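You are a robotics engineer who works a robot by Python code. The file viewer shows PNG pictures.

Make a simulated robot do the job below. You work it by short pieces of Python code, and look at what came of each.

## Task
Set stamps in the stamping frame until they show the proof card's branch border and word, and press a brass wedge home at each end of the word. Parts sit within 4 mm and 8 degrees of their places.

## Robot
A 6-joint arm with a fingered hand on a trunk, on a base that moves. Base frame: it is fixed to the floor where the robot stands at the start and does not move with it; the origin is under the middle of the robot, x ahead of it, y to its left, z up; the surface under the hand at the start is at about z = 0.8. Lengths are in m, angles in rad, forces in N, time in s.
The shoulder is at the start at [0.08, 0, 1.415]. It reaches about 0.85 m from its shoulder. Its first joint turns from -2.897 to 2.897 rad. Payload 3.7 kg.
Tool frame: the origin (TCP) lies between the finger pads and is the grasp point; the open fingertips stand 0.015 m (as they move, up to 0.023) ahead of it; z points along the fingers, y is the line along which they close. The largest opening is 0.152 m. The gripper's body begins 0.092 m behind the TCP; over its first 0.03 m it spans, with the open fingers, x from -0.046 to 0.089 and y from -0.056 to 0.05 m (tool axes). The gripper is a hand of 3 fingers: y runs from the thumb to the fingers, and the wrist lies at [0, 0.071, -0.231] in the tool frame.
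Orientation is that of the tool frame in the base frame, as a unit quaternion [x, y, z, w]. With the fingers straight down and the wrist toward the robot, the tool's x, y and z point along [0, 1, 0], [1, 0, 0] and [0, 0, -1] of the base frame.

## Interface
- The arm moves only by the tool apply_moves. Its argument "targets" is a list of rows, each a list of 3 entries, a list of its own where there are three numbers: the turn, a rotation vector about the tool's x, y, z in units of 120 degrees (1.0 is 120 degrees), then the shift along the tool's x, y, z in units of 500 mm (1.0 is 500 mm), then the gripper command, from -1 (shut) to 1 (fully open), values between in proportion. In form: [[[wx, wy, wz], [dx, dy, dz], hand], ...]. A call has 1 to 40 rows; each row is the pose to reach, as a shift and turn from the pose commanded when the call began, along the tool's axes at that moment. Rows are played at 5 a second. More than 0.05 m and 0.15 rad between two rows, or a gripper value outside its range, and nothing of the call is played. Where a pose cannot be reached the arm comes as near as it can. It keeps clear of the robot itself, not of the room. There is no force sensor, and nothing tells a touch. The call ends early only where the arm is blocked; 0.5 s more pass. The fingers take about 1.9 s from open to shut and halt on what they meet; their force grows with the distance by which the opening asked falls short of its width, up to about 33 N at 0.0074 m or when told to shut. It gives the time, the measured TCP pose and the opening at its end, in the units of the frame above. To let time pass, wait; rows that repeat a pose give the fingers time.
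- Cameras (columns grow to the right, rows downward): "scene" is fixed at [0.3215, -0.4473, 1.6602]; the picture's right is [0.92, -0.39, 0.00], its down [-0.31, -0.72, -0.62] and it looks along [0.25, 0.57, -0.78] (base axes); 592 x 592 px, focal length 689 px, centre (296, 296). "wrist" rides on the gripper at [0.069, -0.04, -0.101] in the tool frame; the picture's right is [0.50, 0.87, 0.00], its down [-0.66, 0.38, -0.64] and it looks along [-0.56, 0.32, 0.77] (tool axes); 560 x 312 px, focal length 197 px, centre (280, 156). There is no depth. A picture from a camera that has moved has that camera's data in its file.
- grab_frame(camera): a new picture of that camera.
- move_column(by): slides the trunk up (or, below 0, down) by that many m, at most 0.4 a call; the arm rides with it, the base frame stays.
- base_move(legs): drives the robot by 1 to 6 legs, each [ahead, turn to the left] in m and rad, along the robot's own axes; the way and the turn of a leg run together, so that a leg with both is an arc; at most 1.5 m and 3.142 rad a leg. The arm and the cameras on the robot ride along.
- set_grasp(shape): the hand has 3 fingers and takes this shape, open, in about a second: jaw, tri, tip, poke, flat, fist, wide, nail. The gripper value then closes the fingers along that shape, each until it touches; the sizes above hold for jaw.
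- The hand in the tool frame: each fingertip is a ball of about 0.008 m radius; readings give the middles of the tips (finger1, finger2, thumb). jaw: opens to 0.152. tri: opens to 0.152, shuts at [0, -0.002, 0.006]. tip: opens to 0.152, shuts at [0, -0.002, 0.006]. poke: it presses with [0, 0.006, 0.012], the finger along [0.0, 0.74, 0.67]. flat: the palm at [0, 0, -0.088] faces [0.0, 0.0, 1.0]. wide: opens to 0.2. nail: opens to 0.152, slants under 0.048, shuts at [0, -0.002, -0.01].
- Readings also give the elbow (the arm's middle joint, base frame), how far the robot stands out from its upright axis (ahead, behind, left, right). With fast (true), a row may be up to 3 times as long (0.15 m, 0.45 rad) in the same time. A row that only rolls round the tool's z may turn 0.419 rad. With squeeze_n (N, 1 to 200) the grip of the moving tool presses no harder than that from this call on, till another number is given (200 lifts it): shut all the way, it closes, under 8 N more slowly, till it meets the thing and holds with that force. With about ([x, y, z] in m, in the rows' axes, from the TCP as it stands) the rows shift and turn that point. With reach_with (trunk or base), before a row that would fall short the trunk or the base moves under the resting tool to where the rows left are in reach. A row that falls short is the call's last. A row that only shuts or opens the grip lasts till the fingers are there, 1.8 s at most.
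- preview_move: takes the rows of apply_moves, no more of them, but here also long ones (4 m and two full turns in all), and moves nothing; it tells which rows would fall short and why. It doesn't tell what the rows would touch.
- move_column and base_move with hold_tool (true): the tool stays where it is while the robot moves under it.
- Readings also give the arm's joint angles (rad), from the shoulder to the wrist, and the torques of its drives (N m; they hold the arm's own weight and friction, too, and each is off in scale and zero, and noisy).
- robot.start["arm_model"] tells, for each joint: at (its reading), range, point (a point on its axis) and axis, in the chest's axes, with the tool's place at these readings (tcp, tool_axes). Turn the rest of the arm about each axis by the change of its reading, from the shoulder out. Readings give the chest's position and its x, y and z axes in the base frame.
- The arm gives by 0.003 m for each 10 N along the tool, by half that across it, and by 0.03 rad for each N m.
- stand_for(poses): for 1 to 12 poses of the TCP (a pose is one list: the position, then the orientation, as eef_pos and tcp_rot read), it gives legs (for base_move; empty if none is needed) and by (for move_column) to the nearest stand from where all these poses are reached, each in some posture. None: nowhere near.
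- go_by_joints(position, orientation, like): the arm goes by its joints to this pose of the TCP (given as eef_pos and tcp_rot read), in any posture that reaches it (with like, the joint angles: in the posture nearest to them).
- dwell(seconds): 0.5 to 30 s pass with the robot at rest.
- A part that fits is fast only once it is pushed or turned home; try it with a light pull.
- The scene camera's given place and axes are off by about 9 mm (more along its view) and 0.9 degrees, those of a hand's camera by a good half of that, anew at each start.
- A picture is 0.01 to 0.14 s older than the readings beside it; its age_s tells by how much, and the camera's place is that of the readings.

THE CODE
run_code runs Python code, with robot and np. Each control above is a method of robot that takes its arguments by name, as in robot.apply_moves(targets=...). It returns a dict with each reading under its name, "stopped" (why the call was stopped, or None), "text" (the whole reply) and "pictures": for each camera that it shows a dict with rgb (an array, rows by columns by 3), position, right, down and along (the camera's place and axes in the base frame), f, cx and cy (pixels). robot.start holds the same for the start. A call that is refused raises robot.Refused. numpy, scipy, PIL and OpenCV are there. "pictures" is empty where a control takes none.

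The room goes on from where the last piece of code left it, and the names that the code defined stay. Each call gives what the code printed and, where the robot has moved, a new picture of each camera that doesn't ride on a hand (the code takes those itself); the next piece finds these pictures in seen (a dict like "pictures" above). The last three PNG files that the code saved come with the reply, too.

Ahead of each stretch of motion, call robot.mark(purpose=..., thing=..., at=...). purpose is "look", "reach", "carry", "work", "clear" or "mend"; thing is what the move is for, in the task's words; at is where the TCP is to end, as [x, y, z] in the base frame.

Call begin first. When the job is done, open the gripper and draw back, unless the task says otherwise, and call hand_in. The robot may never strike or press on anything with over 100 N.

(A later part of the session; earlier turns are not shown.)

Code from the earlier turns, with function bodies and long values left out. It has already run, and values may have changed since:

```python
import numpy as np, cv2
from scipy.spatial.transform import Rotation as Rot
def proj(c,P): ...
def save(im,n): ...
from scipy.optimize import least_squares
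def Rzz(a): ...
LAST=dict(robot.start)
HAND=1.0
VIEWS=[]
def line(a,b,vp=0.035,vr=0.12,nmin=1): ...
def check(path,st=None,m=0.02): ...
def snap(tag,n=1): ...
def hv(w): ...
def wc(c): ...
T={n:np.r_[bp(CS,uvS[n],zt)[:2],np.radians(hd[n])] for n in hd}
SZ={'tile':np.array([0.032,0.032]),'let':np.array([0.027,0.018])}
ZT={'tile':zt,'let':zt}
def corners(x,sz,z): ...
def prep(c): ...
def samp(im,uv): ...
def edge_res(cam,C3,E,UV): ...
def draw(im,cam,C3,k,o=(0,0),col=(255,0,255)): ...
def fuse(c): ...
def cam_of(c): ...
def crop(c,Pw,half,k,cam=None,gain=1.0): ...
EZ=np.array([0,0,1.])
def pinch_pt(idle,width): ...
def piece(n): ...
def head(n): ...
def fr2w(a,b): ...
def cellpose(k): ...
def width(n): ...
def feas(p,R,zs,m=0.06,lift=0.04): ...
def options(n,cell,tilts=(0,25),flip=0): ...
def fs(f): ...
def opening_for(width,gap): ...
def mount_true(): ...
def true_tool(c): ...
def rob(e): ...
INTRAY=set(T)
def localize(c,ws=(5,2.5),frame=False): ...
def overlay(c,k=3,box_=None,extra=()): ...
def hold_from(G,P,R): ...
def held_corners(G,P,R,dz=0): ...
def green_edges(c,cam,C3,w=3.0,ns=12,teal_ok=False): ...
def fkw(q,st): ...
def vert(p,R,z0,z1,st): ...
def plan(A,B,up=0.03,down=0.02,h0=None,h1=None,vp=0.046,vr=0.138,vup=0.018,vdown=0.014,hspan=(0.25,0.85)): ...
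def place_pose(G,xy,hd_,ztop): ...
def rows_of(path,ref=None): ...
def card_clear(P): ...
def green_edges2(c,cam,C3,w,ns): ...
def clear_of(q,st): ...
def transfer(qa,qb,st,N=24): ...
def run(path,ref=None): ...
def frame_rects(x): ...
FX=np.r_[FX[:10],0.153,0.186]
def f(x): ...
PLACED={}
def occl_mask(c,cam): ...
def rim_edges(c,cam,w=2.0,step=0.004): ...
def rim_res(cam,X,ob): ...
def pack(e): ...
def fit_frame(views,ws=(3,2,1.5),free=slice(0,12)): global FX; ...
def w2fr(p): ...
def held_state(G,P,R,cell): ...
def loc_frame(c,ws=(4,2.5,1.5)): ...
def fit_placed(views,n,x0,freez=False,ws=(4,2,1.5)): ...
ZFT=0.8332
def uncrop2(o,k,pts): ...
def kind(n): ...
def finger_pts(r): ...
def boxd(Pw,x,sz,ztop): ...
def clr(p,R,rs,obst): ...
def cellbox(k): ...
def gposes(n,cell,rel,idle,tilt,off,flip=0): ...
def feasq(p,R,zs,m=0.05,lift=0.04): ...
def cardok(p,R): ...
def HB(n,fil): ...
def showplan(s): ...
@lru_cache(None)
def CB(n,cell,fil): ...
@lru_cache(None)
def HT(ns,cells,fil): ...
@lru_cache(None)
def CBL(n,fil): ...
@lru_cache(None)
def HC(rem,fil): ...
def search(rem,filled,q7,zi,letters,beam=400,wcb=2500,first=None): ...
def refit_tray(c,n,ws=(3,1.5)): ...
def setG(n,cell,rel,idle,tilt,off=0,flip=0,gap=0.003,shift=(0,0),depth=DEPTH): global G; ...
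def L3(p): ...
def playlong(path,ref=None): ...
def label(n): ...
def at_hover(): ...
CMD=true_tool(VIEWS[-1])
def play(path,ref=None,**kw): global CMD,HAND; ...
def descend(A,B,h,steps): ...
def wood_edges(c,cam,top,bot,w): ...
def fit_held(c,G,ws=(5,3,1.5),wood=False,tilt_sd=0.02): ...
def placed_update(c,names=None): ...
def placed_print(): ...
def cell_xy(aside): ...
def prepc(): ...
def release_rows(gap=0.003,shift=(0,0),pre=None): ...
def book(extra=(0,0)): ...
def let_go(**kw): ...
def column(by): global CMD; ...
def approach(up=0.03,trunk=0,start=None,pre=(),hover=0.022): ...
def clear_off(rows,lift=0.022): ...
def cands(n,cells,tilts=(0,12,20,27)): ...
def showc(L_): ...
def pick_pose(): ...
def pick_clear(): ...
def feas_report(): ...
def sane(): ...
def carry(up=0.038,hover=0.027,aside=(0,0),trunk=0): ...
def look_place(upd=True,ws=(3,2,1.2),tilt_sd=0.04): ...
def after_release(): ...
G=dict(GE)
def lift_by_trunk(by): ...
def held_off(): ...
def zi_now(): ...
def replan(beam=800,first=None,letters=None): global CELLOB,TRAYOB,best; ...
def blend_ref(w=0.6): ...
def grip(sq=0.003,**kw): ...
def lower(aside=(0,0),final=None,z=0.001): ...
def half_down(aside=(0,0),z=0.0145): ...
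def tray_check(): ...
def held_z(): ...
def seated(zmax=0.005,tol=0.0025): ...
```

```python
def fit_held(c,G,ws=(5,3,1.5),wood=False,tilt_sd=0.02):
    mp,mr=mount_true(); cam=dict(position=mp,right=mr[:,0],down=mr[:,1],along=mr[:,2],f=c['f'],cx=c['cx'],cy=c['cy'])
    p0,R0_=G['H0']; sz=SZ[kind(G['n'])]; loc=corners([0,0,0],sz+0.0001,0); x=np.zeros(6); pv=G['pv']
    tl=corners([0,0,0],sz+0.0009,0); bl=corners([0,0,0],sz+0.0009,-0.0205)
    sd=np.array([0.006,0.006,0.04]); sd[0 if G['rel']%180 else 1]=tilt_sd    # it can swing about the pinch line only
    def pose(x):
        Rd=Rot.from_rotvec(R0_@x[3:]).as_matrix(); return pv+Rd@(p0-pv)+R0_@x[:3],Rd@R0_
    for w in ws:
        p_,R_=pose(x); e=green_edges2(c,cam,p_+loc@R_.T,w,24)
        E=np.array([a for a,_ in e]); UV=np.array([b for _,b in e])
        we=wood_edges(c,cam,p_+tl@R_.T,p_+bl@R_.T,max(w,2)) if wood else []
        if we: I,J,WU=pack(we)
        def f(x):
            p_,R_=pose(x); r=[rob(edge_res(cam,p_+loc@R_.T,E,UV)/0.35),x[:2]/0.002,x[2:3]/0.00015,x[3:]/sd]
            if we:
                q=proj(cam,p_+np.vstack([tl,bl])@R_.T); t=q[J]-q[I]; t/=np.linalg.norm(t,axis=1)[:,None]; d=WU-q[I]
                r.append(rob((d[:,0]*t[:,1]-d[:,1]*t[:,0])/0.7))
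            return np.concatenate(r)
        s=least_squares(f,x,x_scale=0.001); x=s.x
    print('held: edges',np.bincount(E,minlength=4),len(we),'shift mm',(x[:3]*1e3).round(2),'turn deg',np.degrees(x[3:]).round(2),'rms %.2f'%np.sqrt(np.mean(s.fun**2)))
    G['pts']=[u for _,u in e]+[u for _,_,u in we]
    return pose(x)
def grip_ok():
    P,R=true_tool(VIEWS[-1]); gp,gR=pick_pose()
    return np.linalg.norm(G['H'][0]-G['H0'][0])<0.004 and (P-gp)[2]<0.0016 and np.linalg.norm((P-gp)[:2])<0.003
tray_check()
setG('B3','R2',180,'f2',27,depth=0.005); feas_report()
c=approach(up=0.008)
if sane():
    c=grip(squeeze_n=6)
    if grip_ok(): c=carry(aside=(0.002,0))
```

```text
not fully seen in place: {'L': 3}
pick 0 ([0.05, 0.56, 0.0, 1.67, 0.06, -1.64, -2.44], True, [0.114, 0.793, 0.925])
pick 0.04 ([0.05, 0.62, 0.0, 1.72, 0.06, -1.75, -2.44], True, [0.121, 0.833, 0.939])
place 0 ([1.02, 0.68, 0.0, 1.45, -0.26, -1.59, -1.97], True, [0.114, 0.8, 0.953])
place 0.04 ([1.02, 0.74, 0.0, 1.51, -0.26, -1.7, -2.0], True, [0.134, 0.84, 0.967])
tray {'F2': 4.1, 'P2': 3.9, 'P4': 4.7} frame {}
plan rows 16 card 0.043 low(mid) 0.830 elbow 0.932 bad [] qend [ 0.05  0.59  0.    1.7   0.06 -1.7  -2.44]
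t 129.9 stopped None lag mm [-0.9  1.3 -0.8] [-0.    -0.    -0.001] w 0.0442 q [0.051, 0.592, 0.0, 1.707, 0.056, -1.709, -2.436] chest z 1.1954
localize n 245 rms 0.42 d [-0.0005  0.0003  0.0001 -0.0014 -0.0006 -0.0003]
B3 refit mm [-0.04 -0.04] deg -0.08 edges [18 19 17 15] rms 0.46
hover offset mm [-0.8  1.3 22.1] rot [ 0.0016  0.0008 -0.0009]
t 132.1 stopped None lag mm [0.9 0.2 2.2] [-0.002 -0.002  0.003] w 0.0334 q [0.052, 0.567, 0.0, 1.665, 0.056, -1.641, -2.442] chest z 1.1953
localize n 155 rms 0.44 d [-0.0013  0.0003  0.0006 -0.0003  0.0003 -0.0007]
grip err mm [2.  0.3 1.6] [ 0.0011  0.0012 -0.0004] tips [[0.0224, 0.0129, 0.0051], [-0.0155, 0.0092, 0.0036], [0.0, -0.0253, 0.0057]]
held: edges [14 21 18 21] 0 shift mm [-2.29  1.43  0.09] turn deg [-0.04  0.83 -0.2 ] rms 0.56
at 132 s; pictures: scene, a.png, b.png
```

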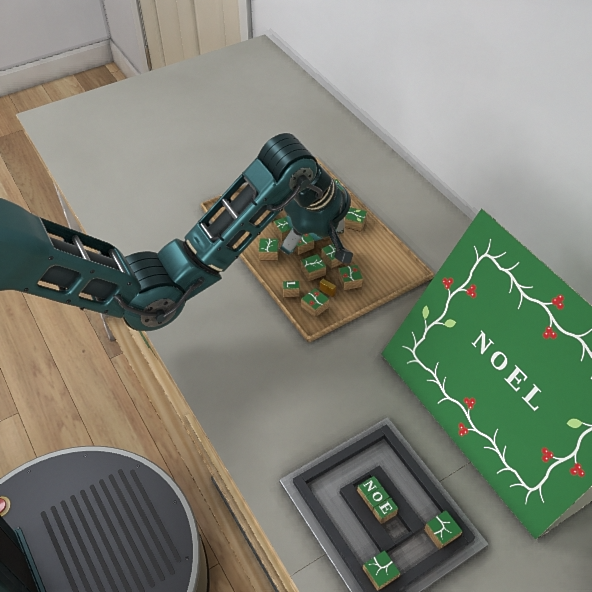

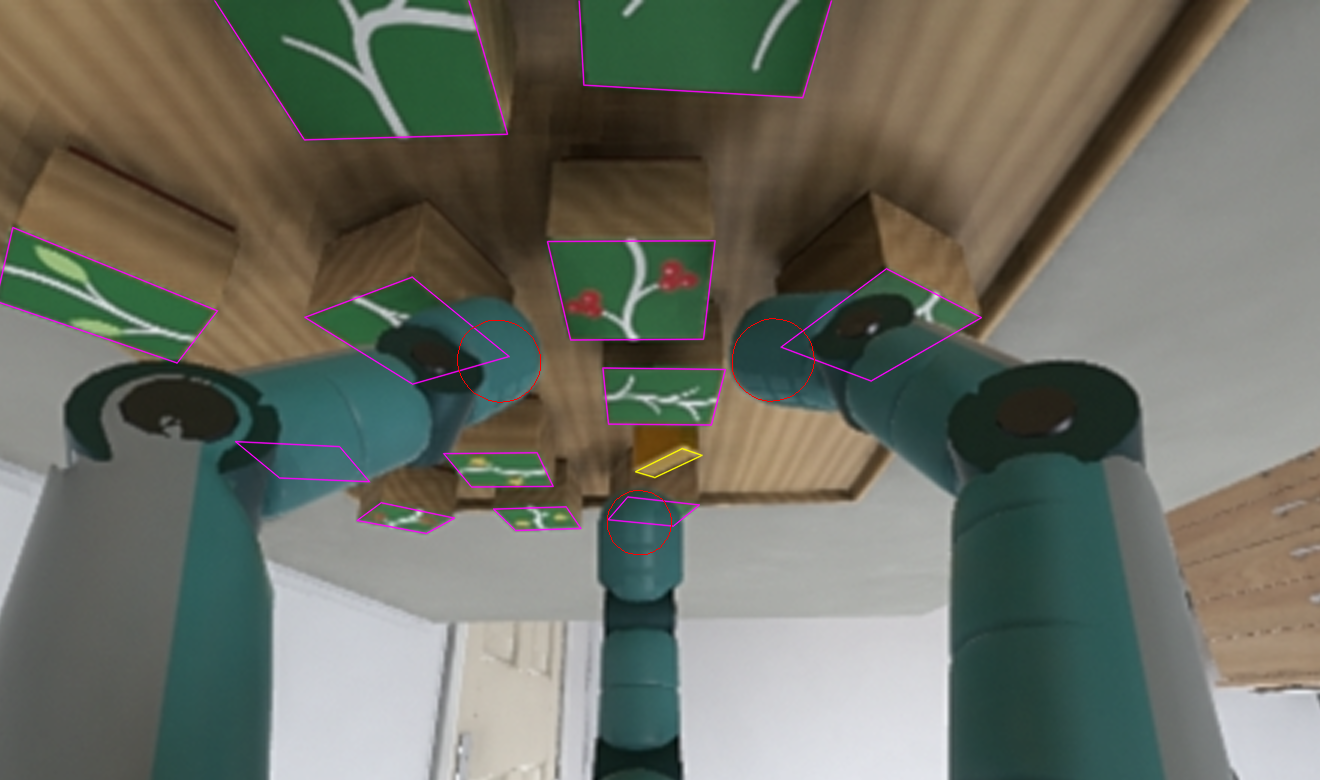

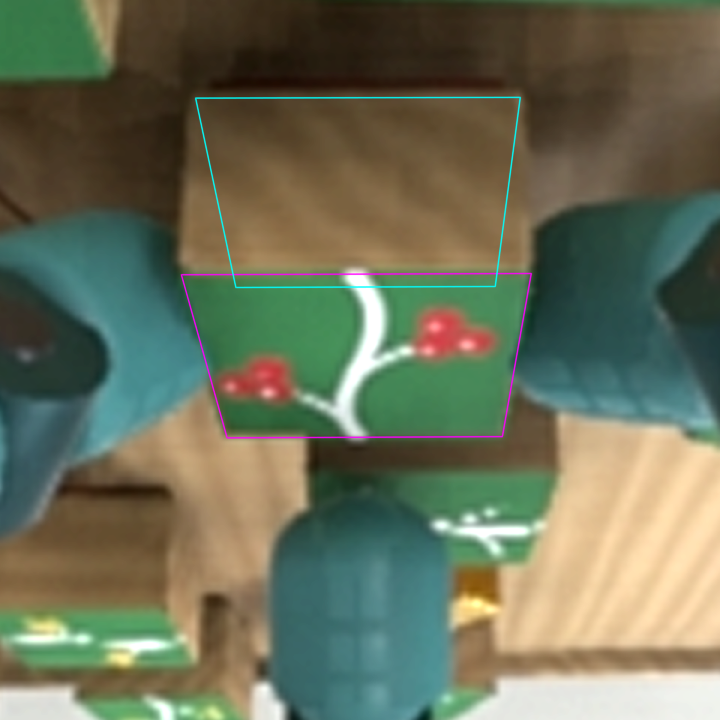

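```python
c=carry(aside=(0.002,0))
```

```text
plan rows 18 card 0.046 low(mid) 0.834 elbow 0.926 bad [] qend [ 1.01  0.73  0.    1.48 -0.27 -1.67 -2.  ]
t 136.3 stopped None lag mm [-1.6 -1.4  0.5] [ 0.001  0.001 -0.002] w 0.034 q [1.018, 0.728, 0.0, 1.482, -0.264, -1.669, -2.002] chest z 1.1953
frame loc n 101 221 rms 0.24 d [ 0.0002  0.0003  0.0004 -0.0001 -0.0003  0.0003]
held: edges [11  2 17 22] 52 shift mm [ 2.08  0.33 -0.16] turn deg [-0.05 -3.91  0.42] rms 0.49
stamp vs cell: top mm [-0.83 -1.16] foot mm [-2.25 -1.17] ztop 0.8612 turn 0.43 lean 3.89
placed: N(0.1,1.3,0.1) O(0.1,1.4,0.0) C2(-1.0,0.3,0.4) E(0.3,1.4,-0.0) C4(0.3,0.1,0.1)
at 136 s; pictures: scene, a.png
```

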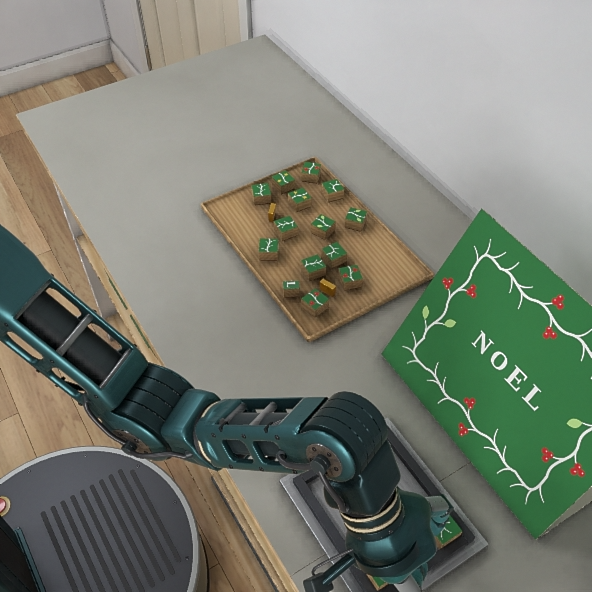

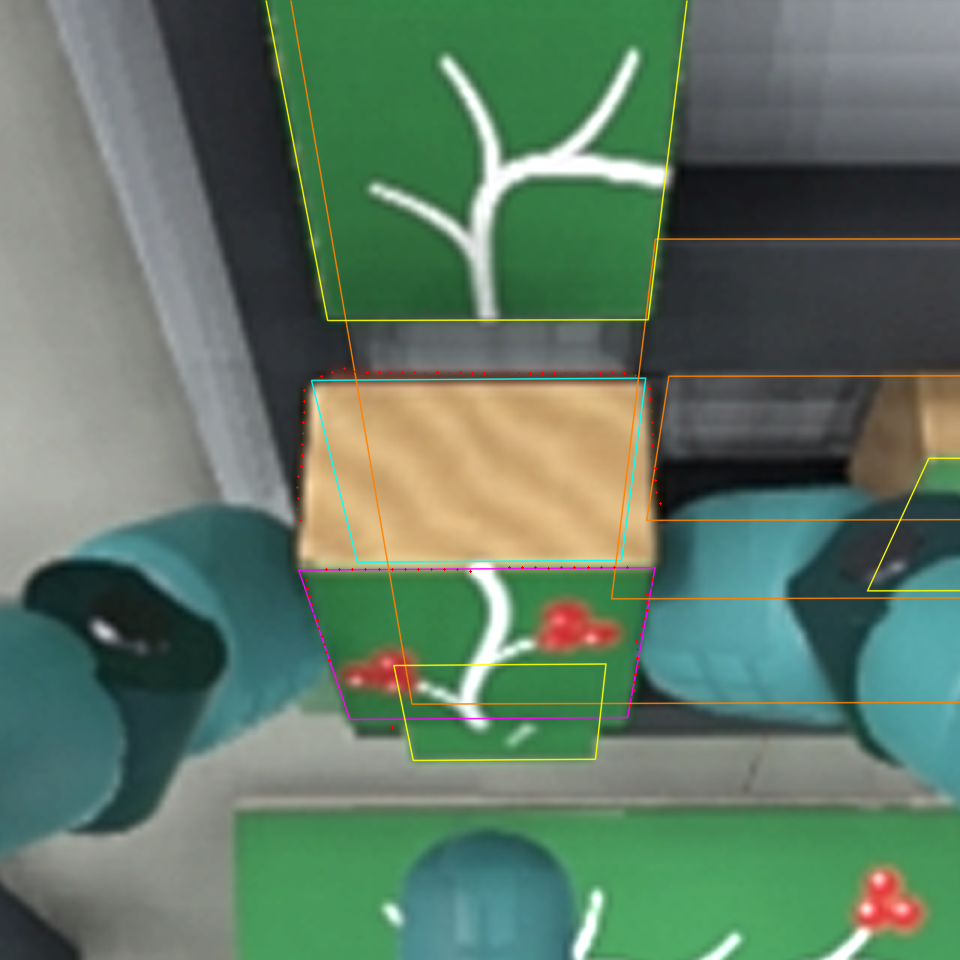

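```python
c=VIEWS[-1]; P,R=true_tool(c); G['H']=fit_held(c,G,ws=(4,2,1.2),wood=False,tilt_sd=0.005); held_state(G,P,R,'R2')
def look_place(upd=True,ws=(3,2,1.2),tilt_sd=0.04):
    c=fuse(snap(G['n']+' place',2)); P,R=loc_frame(c); flat=G['idle']=='f2' and G['tilt']>10
    if G['n'][0]!='W': G['H']=fit_held(c,G,ws=ws,wood=not flat,tilt_sd=0.006 if flat else tilt_sd)
    held_state(G,P,R,G['cell'])
    if upd: placed_update(c)
    placed_print()
    C=held_corners(G,P,R); k=6; im,o=crop(c,held_corners(G,P,R,-0.02).mean(0),75,k,gain=1.4); cam=wc(c)
    draw(im,cam,C,k,o); draw(im,cam,held_corners(G,P,R,-0.0203),k,o,(0,255,255))
    for Cf in frame_rects(FX)[:3]: draw(im,cam,Cf,k,o,(255,128,0))
    for n,x in PLACED.items(): draw(im,cam,corners(x,SZ[kind(n)],ZFT),k,o,(255,255,0))
    for p_ in G.get('pts',[]): cv2.circle(im,tuple(np.round((p_-o)*k).astype(int)),1,(255,0,0),-1)
    save(im,'a.png'); return c
c=lower(aside=(0.0018,0),z=0.002)
```

```text
held: edges [12  5 18 22] 0 shift mm [ 0.56  0.37 -0.18] turn deg [ 0.04 -0.12  0.15] rms 0.45
stamp vs cell: top mm [ 0.47 -1.21] foot mm [ 0.44 -1.25] ztop 0.8613 turn 0.16 lean 0.14
t 137.9 stopped None lag mm [-0.2 -0.5  2.4] [ 0.002  0.    -0.005] w 0.0341 q [1.014, 0.693, 0.0, 1.449, -0.265, -1.6, -1.981] chest z 1.1954
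torques [-1.76, 12.32, -0.6, 3.15, 0.16, 0.02, -0.2]
frame loc n 148 212 rms 0.45 d [-0.0004  0.0001  0.0011  0.0003 -0.001   0.0015]
held: edges [ 6  9 12  8] 0 shift mm [-4.14  0.7   0.07] turn deg [-0.03 -0.03 -0.76] rms 0.84
stamp vs cell: top mm [ 6.73 -1.46] foot mm [ 6.67 -1.48] ztop 0.8362 turn -0.67 lean 0.18
placed: N(0.1,1.3,0.1) O(0.1,1.4,0.0) C2(-1.0,0.3,0.4) E(0.3,1.4,-0.0) C4(0.3,0.1,0.1)
at 138 s; pictures: scene, a.png
```

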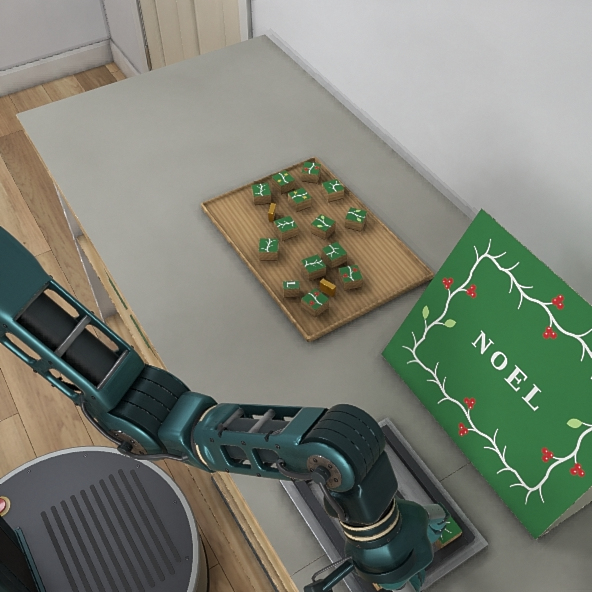

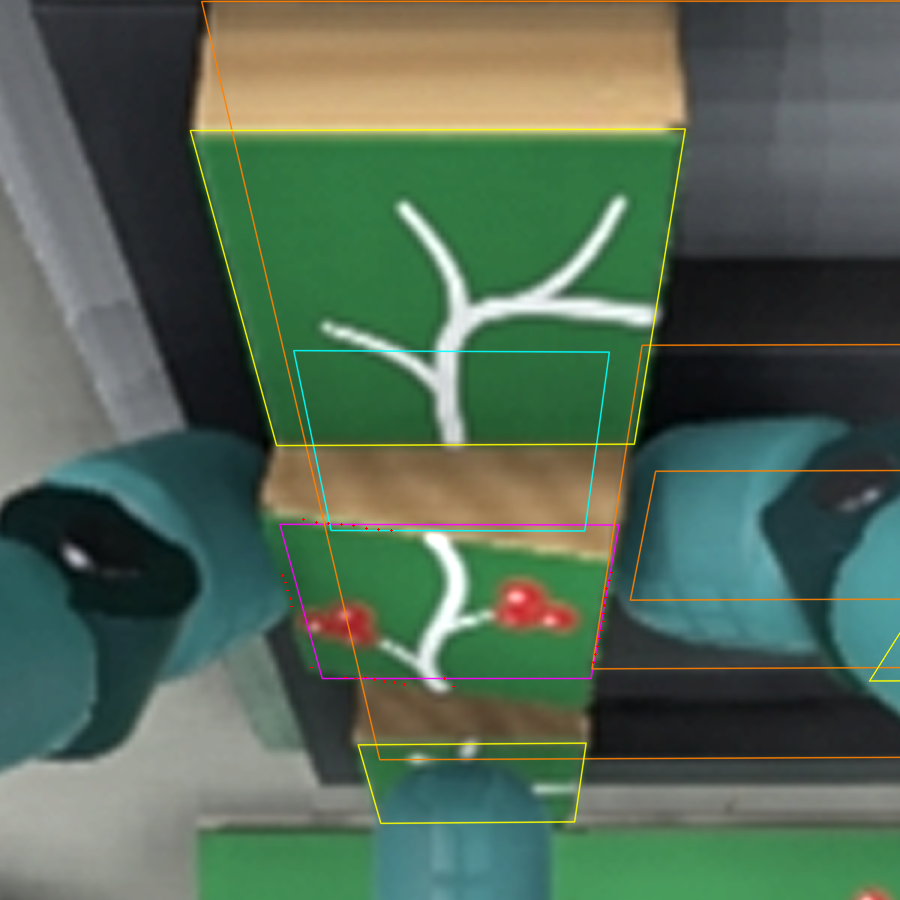

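```python
c=VIEWS[-1]; P,R=true_tool(c); cam=wc(c)
im,o=crop(c,held_corners(G,P,R,-0.02).mean(0),75,6)
pts=o+np.array([(264,514),(621,560),(590,708),(311,672)])/6
p0,R0_=G['H0']; loc=corners([0,0,0],SZ['tile']+0.0002,0)
def pose(x): return p0+R0_@x[:3],Rot.from_rotvec(R0_@x[3:]).as_matrix()@R0_
def f(x):
    p_,R_=pose(x); q=proj(cam,P+(p_+loc@R_.T)@R.T)
    return np.r_[np.concatenate([q[np.argmin(np.linalg.norm(q-u,axis=1))]-u for u in pts]),x[0]/0.002,x[4]/0.03,x[5]/0.03]
s=least_squares(f,np.r_[0,0,0.007,0,0,0],x_scale=0.001); x=s.x; print(x.round(4),s.fun.round(1))
for w in (2,1.2):
    p_,R_=pose(x); e=green_edges(c,cam,P+(p_+loc@R_.T)@R.T,w,24,True); E=np.array([a for a,_ in e]); UV=np.array([b for _,b in e])
    def g(x):
        p_,R_=pose(x); return np.r_[rob(edge_res(cam,P+(p_+loc@R_.T)@R.T,E,UV)/0.35),x[0]/0.002,x[4]/0.03,x[5]/0.03]
    x=least_squares(g,x,x_scale=0.001).x
print(np.bincount(E),(x[:3]*1e3).round(1),np.degrees(x[3:]).round(1)); G['H']=pose(x); held_state(G,P,R,'R2')
for dz in (0,-0.0215): print([(*(w2fr(q)*1e3).round(1).tolist(),round(float(q[2]),4)) for q in held_corners(G,P,R,dz)])
print('tips',[(*(w2fr(P+R@np.array(t))*1e3).round(1).tolist(),round(float((P+R@np.array(t))[2]),4)) for t in LAST['fingertips']])
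im,o=crop(c,held_corners(G,P,R,-0.01).mean(0),55,9,gain=2.0); draw(im,cam,held_corners(G,P,R),9,o); save(im,'a.png')
```

```text
[ 1.000e-04  1.200e-03  4.000e-03 -1.465e-01 -1.390e-02 -1.280e-02] [ 0.  -0.1 -0.2 -0.2  0.   0.3  0.2  0.1  0.  -0.5 -0.4]
[13 20 16 22] [-0.4  1.7  3.7] [-9.  -1.3 -0.6]
stamp vs cell: top mm [ 2.97 -2.47] foot mm [2.47 0.77] ztop 0.8399 turn -0.42 lean 8.98
[(-28.7, -81.7, 0.8379), (2.3, -81.9, 0.8371), (2.7, -51.2, 0.8419), (-28.4, -51.0, 0.8427)]
[(-29.3, -78.4, 0.8166), (1.8, -78.6, 0.8159), (2.2, -47.9, 0.8207), (-28.9, -47.7, 0.8214)]
tips [(-15.0, -42.6, 0.834), (18.3, -64.7, 0.849), (-14.4, -87.3, 0.8324)]
at 138 s; pictures: a.png
```

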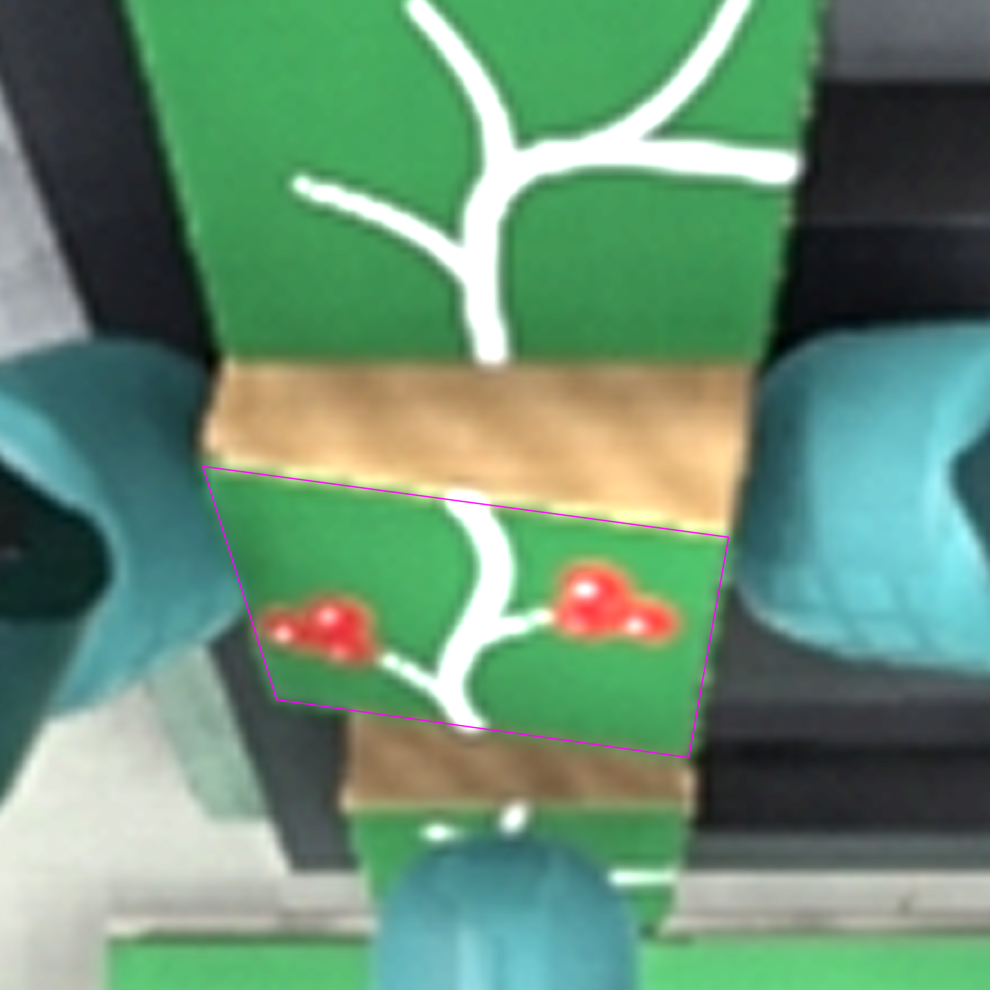

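```python
robot.mark(purpose='mend',thing='berry stamp',at=L3(P))
B=place_pose(G,cell_xy((0.002,-0.0002))[0],cellpose('R2')[1],ZFT+0.0125)
path=[(P+0.002*EZ,R,HAND)]+line((P+0.002*EZ,R,HAND),(B[0],B[1],HAND),vp=0.004,vr=0.06); print(check(path)[0])
r=play(path,ref=(P,R)); G['H0']=G['H']; G['pv']=G['H'][0].copy()
def look6(ws=(3,2,1.2),rsd=0.03,zsd=0.0005):
    c=fuse(snap(G['n']+' place6',2)); P,R=loc_frame(c); cam=wc(c); p0,R0_=G['H']; loc=corners([0,0,0],SZ[kind(G['n'])]+0.0001,0); x=np.zeros(6)
    def pose(x): return p0+R0_@x[:3],Rot.from_rotvec(R0_@x[3:]).as_matrix()@R0_
    for w in ws:
        p_,R_=pose(x); e=green_edges(c,cam,P+(p_+loc@R_.T)@R.T,w,24,True); E=np.array([a for a,_ in e]); UV=np.array([b for _,b in e])
        def g(x):
            p_,R_=pose(x); return np.r_[rob(edge_res(cam,P+(p_+loc@R_.T)@R.T,E,UV)/0.35),x[:2]/0.0015,x[2]/zsd,x[3:]/rsd]
        x=least_squares(g,x,x_scale=0.001).x
    print(np.bincount(E),(x[:3]*1e3).round(1),np.degrees(x[3:]).round(1)); G['H']=pose(x); held_state(G,P,R,G['cell'])
    k=9; im,o=crop(c,held_corners(G,P,R,-0.015).mean(0),55,k,gain=2.0); draw(im,cam,held_corners(G,P,R),k,o); draw(im,cam,held_corners(G,P,R,-0.0203),k,o,(0,255,255))
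    for Cf in frame_rects(FX)[:3]: draw(im,cam,Cf,k,o,(255,128,0))
    save(im,'a.png'); return c
c=look6()
```

```text
[]
t 139.3 stopped None lag mm [-0.3  0.3 -0.6] [ 0.002 -0.001 -0.003] w 0.0339 q [0.981, 0.586, 0.0, 1.618, -0.333, -1.52, -1.976] chest z 1.1953
frame loc n 153 226 rms 0.46 d [-0.0004  0.0005  0.0004  0.0006 -0.0003 -0.0008]
[13 21 16 22] [ 0.6 -0.8 -0.2] [ 2.2 -0.1  0.7]
stamp vs cell: top mm [1.39 2.01] foot mm [1.37 1.14] ztop 0.8441 turn 0.73 lean 2.38
at 139 s; pictures: scene, a.png
```

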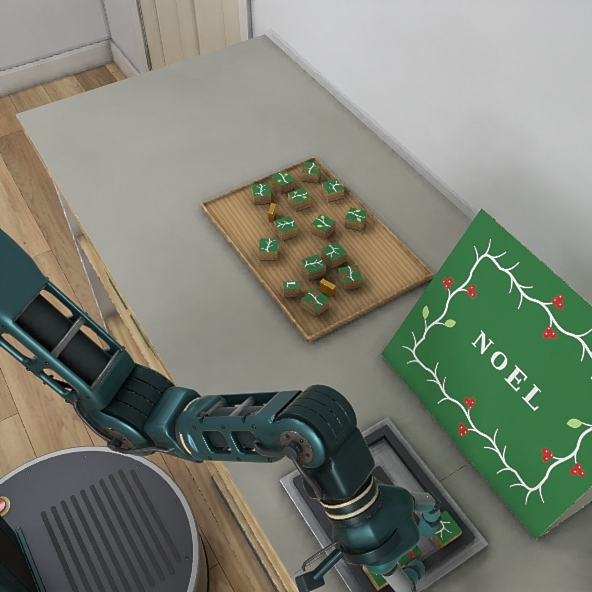

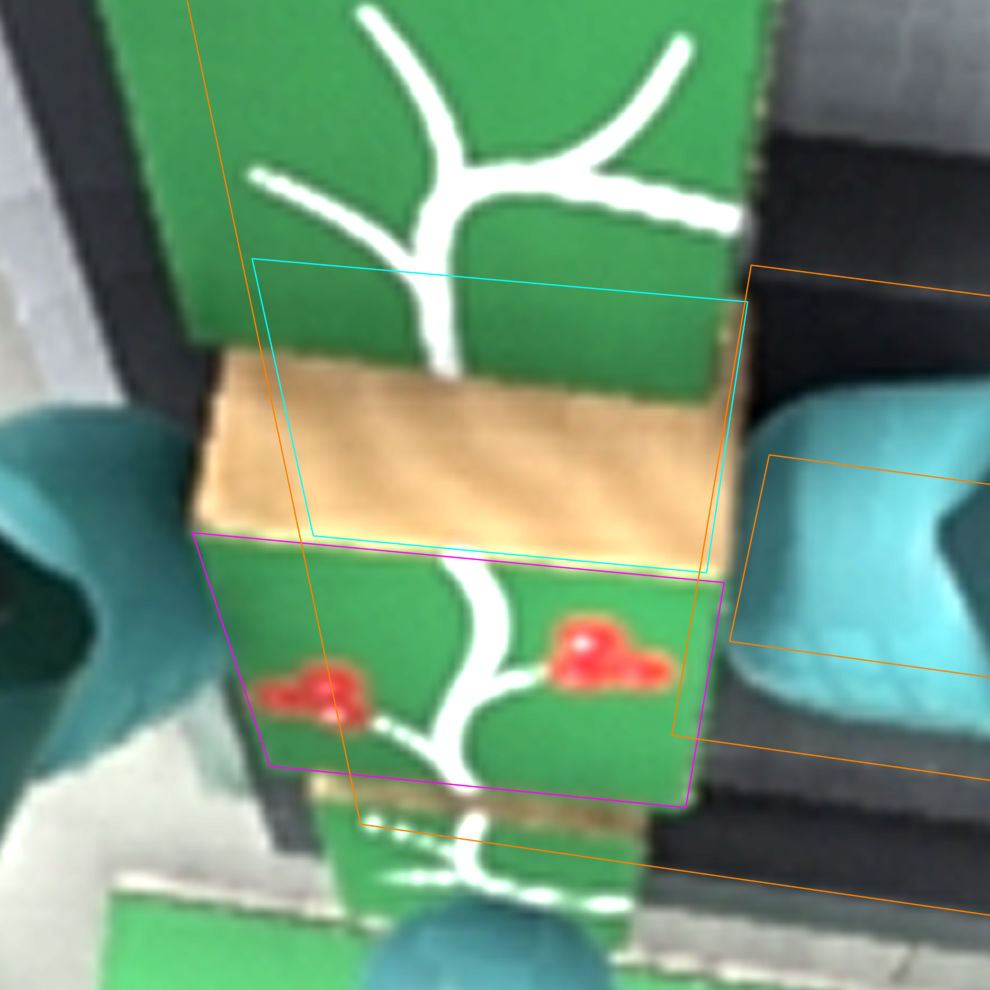

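```python
P,R=true_tool(VIEWS[-1]); B=place_pose(G,cell_xy((0.0016,-0.0003))[0],cellpose('R2')[1],ZFT+0.012)
r=play([(0.5*(P+B[0])+0.0005*EZ,B[1],HAND),(B[0],B[1],HAND)],ref=(P,R)); c=look6(rsd=0.01,zsd=0.0002)
```

```text
t 140.0 stopped None lag mm [ 0.1  0.5 -0.4] [ 0.     0.002 -0.   ] w 0.0342 q [0.991, 0.618, 0.0, 1.574, -0.316, -1.548, -1.969] chest z 1.1953
frame loc n 146 220 rms 0.42 d [-0.0003 -0.0001  0.0009  0.0006 -0.001  -0.0004]
[13 20 16 22] [ 0.1 -0.3 -0. ] [ 0.6 -0.6  0.1]
stamp vs cell: top mm [ 1.67 -0.21] foot mm [ 1.41 -0.38] ztop 0.8441 turn -0.02 lean 0.85
at 140 s; pictures: scene, a.png
```

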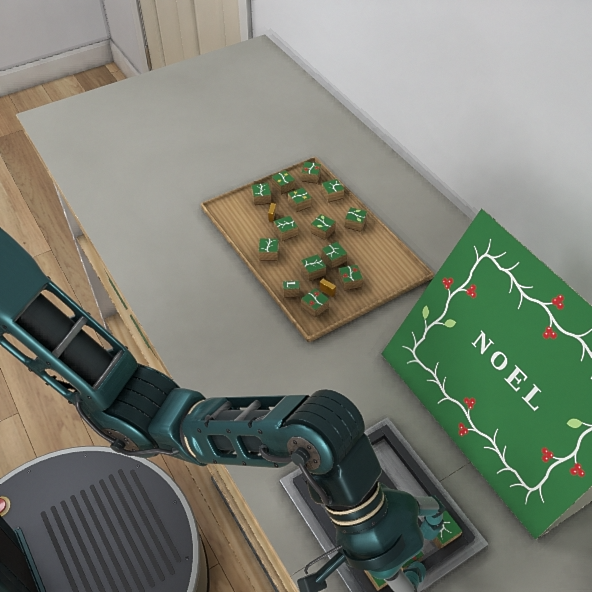

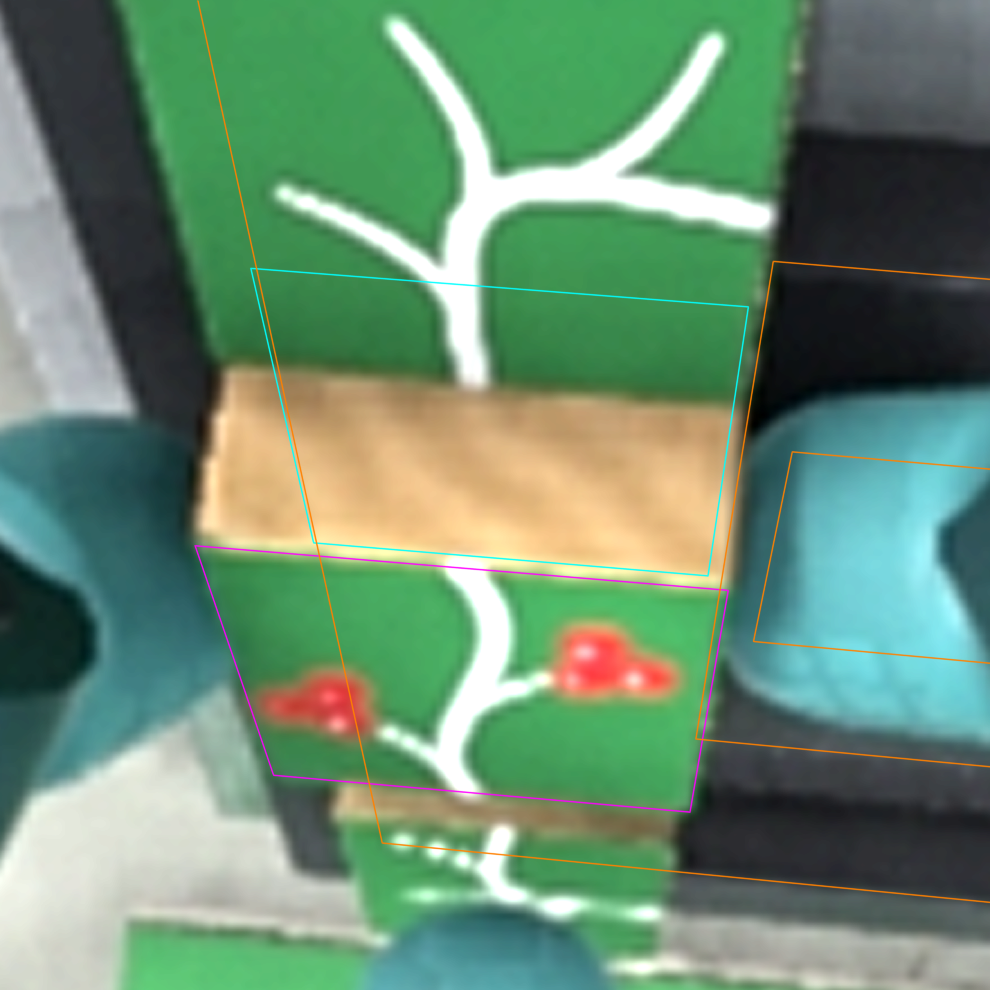

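```python
p,R=CMD; r=play([(p-z*EZ,R,HAND) for z in (0.002,0.004,0.006,0.0068)]); print(r['joint torques']); c=look6(rsd=0.03,zsd=0.0005)
P,R=true_tool(c); print('tips',[(*(w2fr(P+R@np.array(t))*1e3).round(1).tolist(),round(float((P+R@np.array(t))[2]),4)) for t in LAST['fingertips']])
```

```text
t 141.0 stopped None lag mm [1.5 0.3 2. ] [-0.  0. -0.] w 0.0344 q [0.991, 0.614, 0.0, 1.564, -0.316, -1.534, -1.963] chest z 1.195
[-0.51, 12.66, -0.93, 2.58, -0.19, 0.78, -0.06]
frame loc n 156 226 rms 0.47 d [-0.0002  0.0003 -0.0006  0.0005 -0.0003 -0.0015]
[13 21 16 22] [-0.4  0.4  0.3] [-1.2  0.7  0.1]
stamp vs cell: top mm [ 1.96 -0.76] foot mm [ 1.99 -0.53] ztop 0.8410 turn 0.21 lean 0.63
tips [(-15.0, -42.6, 0.8306), (17.4, -62.7, 0.8505), (-15.1, -87.0, 0.8358)]
at 141 s; pictures: scene, a.png
```

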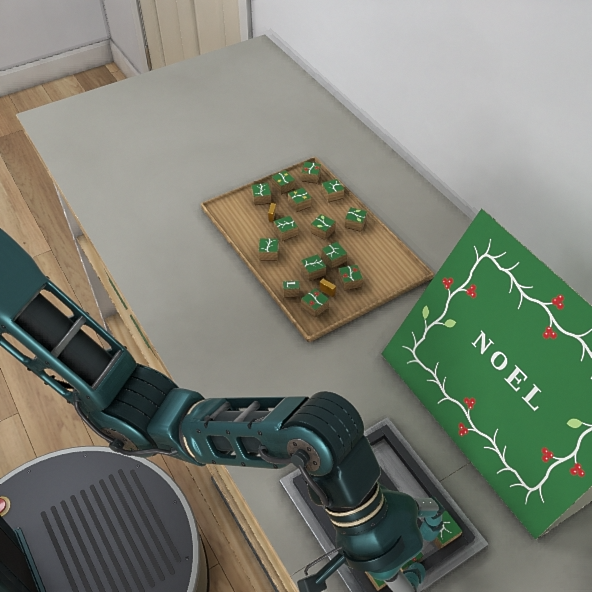

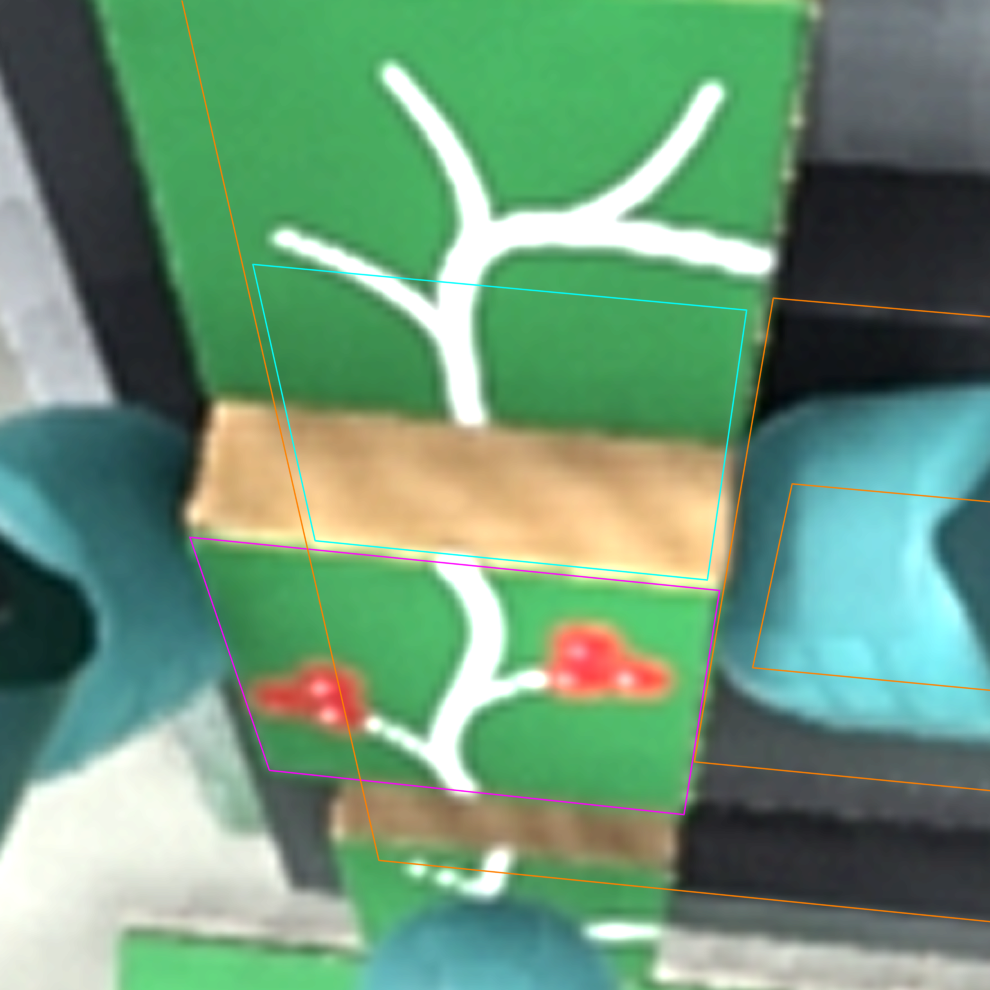

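```python
rows=let_go(gap=0.0025,shift=(0,0.0003)); rows=[(CMD[0]+0.0018*EZ,CMD[1],HAND)]+[(p+0.0018*EZ,R,h) for p,R,h in rows]
clear_off(rows,0.024); PLACED['B3']=np.r_[cellpose('R2')[0],FX[2]]; c=after_release()
```

```text
t 143.4 stopped None lag mm [ 0.2 -0.1 -0.7] [ 0.001 -0.    -0.003] w 0.0458 q [0.991, 0.648, 0.0, 1.597, -0.316, -1.597, -1.986] chest z 1.1948
frame loc n 139 257 rms 0.35 d [-0.0004 -0.0002  0.0002  0.0006 -0.0018  0.0001]
B3 at frame mm [-10.5 -67.6] turn 1.26 z 0.8332 edges [[16, 9, 16, 11]] rms 0.92
placed: N(0.3,1.2,0.2) O(0.2,1.4,0.0) C2(-1.1,0.1,0.4) E(0.3,1.4,-0.0) C4(0.4,0.0,0.0) B3(5.5,-3.6,1.3)
at 143 s; pictures: scene, b.png
```

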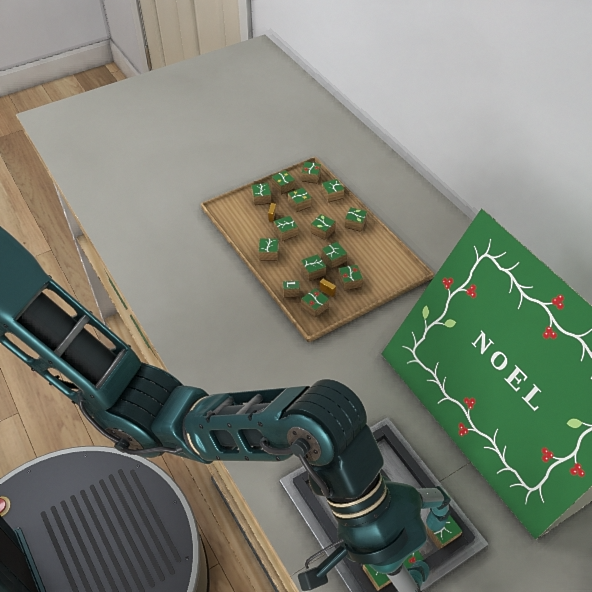

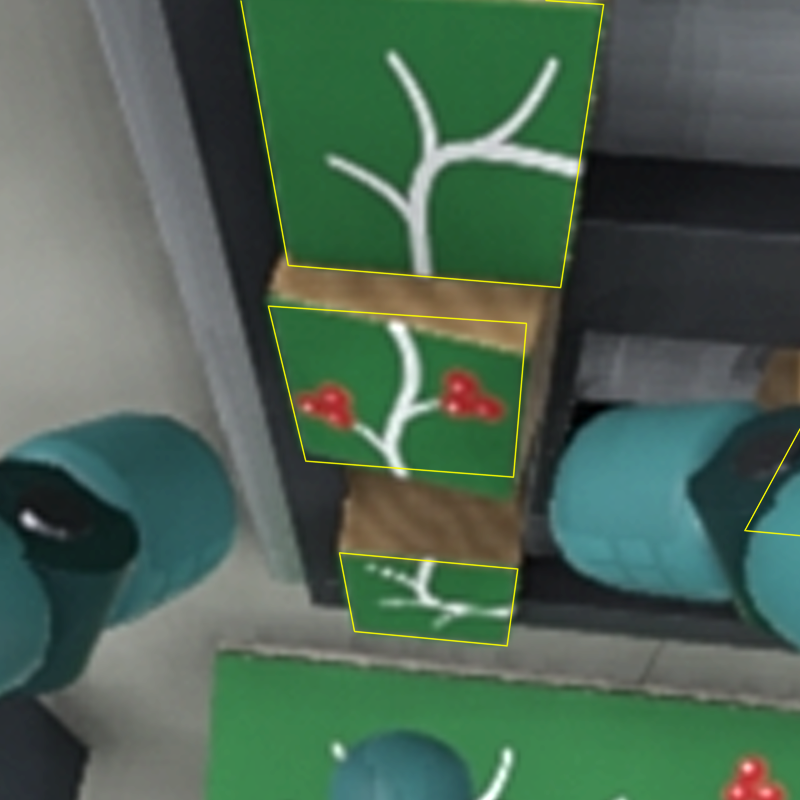

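```python
c=VIEWS[-1]; cam=wc(c); _,o=crop(c,np.r_[PLACED['B3'][:2],ZFT],80,5)
def fit6(views,pts_cam,pts,x0,sd,sz=None):
    sz=SZ['tile'] if sz is None else sz; loc=corners([0,0,0],sz+0.0001,0); Rf=Rzz(FX[2])
    def C(x,dz=0): return np.r_[fr2w(x[0],x[1]),x[2]]+(loc+[0,0,dz])@(Rf@Rot.from_rotvec(x[3:]).as_matrix()).T
    x=np.array(x0,float)
    if pts is not None:
        def f(x):
            q=proj(pts_cam,C(x)); return np.r_[np.concatenate([q[np.argmin(np.linalg.norm(q-u,axis=1))]-u for u in pts]),(x-x0)/sd]
        x=least_squares(f,x,x_scale=0.001).x
    for w in (2,1.2):
        obs=[]
        for v in views:
            e=green_edges(v,cam_of(v),C(x),w,24,not v.get('scene'))
            if e: obs.append((cam_of(v),np.array([a for a,_ in e]),np.array([b for _,b in e])))
        s=least_squares(lambda x: np.concatenate([rob(edge_res(cm,C(x),E,UV)/0.35) for cm,E,UV in obs]+[(x-x0)/sd]),x,x_scale=0.001); x=s.x
    print('pose mm',(x[:2]*1e3).round(2),'z %.4f'%x[2],'deg',np.degrees(x[3:]).round(1),[np.bincount(o_[1]).tolist() for o_ in obs],'rms %.2f'%np.sqrt(np.mean(s.fun**2)))
    for dz in (0,-0.0215): print([(*(w2fr(q)*1e3).round(1).tolist(),round(float(q[2]),4)) for q in C(x,dz)])
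    return x,C
x,Cf_=fit6([c],cam,o+np.array([(268,299),(523,353),(512,497),(304,458)])/5,np.array([-0.015,-0.067,0.839,0.15,0,0]),np.array([0.002,0.003,0.003,0.1,0.03,0.02]))
k=12; im,o=crop(c,Cf_(x,-0.005).mean(0),45,k,gain=2.2); draw(im,cam,Cf_(x),k,o); draw(im,cam,Cf_(x,-0.0215),k,o,(0,255,255))
for Cf in frame_rects(FX)[:3]: draw(im,cam,Cf,k,o,(255,128,0))
save(im,'a.png'); save(crop(c,Cf_(x,-0.005).mean(0),45,k,gain=3.2)[0],'b.png')
```

```text
pose mm [-14.14 -67.3 ] z 0.8376 deg [ 9.7  2.3 -0.2] [[19, 21, 16, 21]] rms 0.34
[(1.5, -51.9, 0.8396), (-29.6, -51.9, 0.8409), (-29.8, -82.7, 0.8356), (1.3, -82.7, 0.8344)]
[(0.7, -48.3, 0.8184), (-30.5, -48.3, 0.8197), (-30.7, -79.1, 0.8144), (0.5, -79.0, 0.8132)]
at 143 s; pictures: a.png, b.png
```

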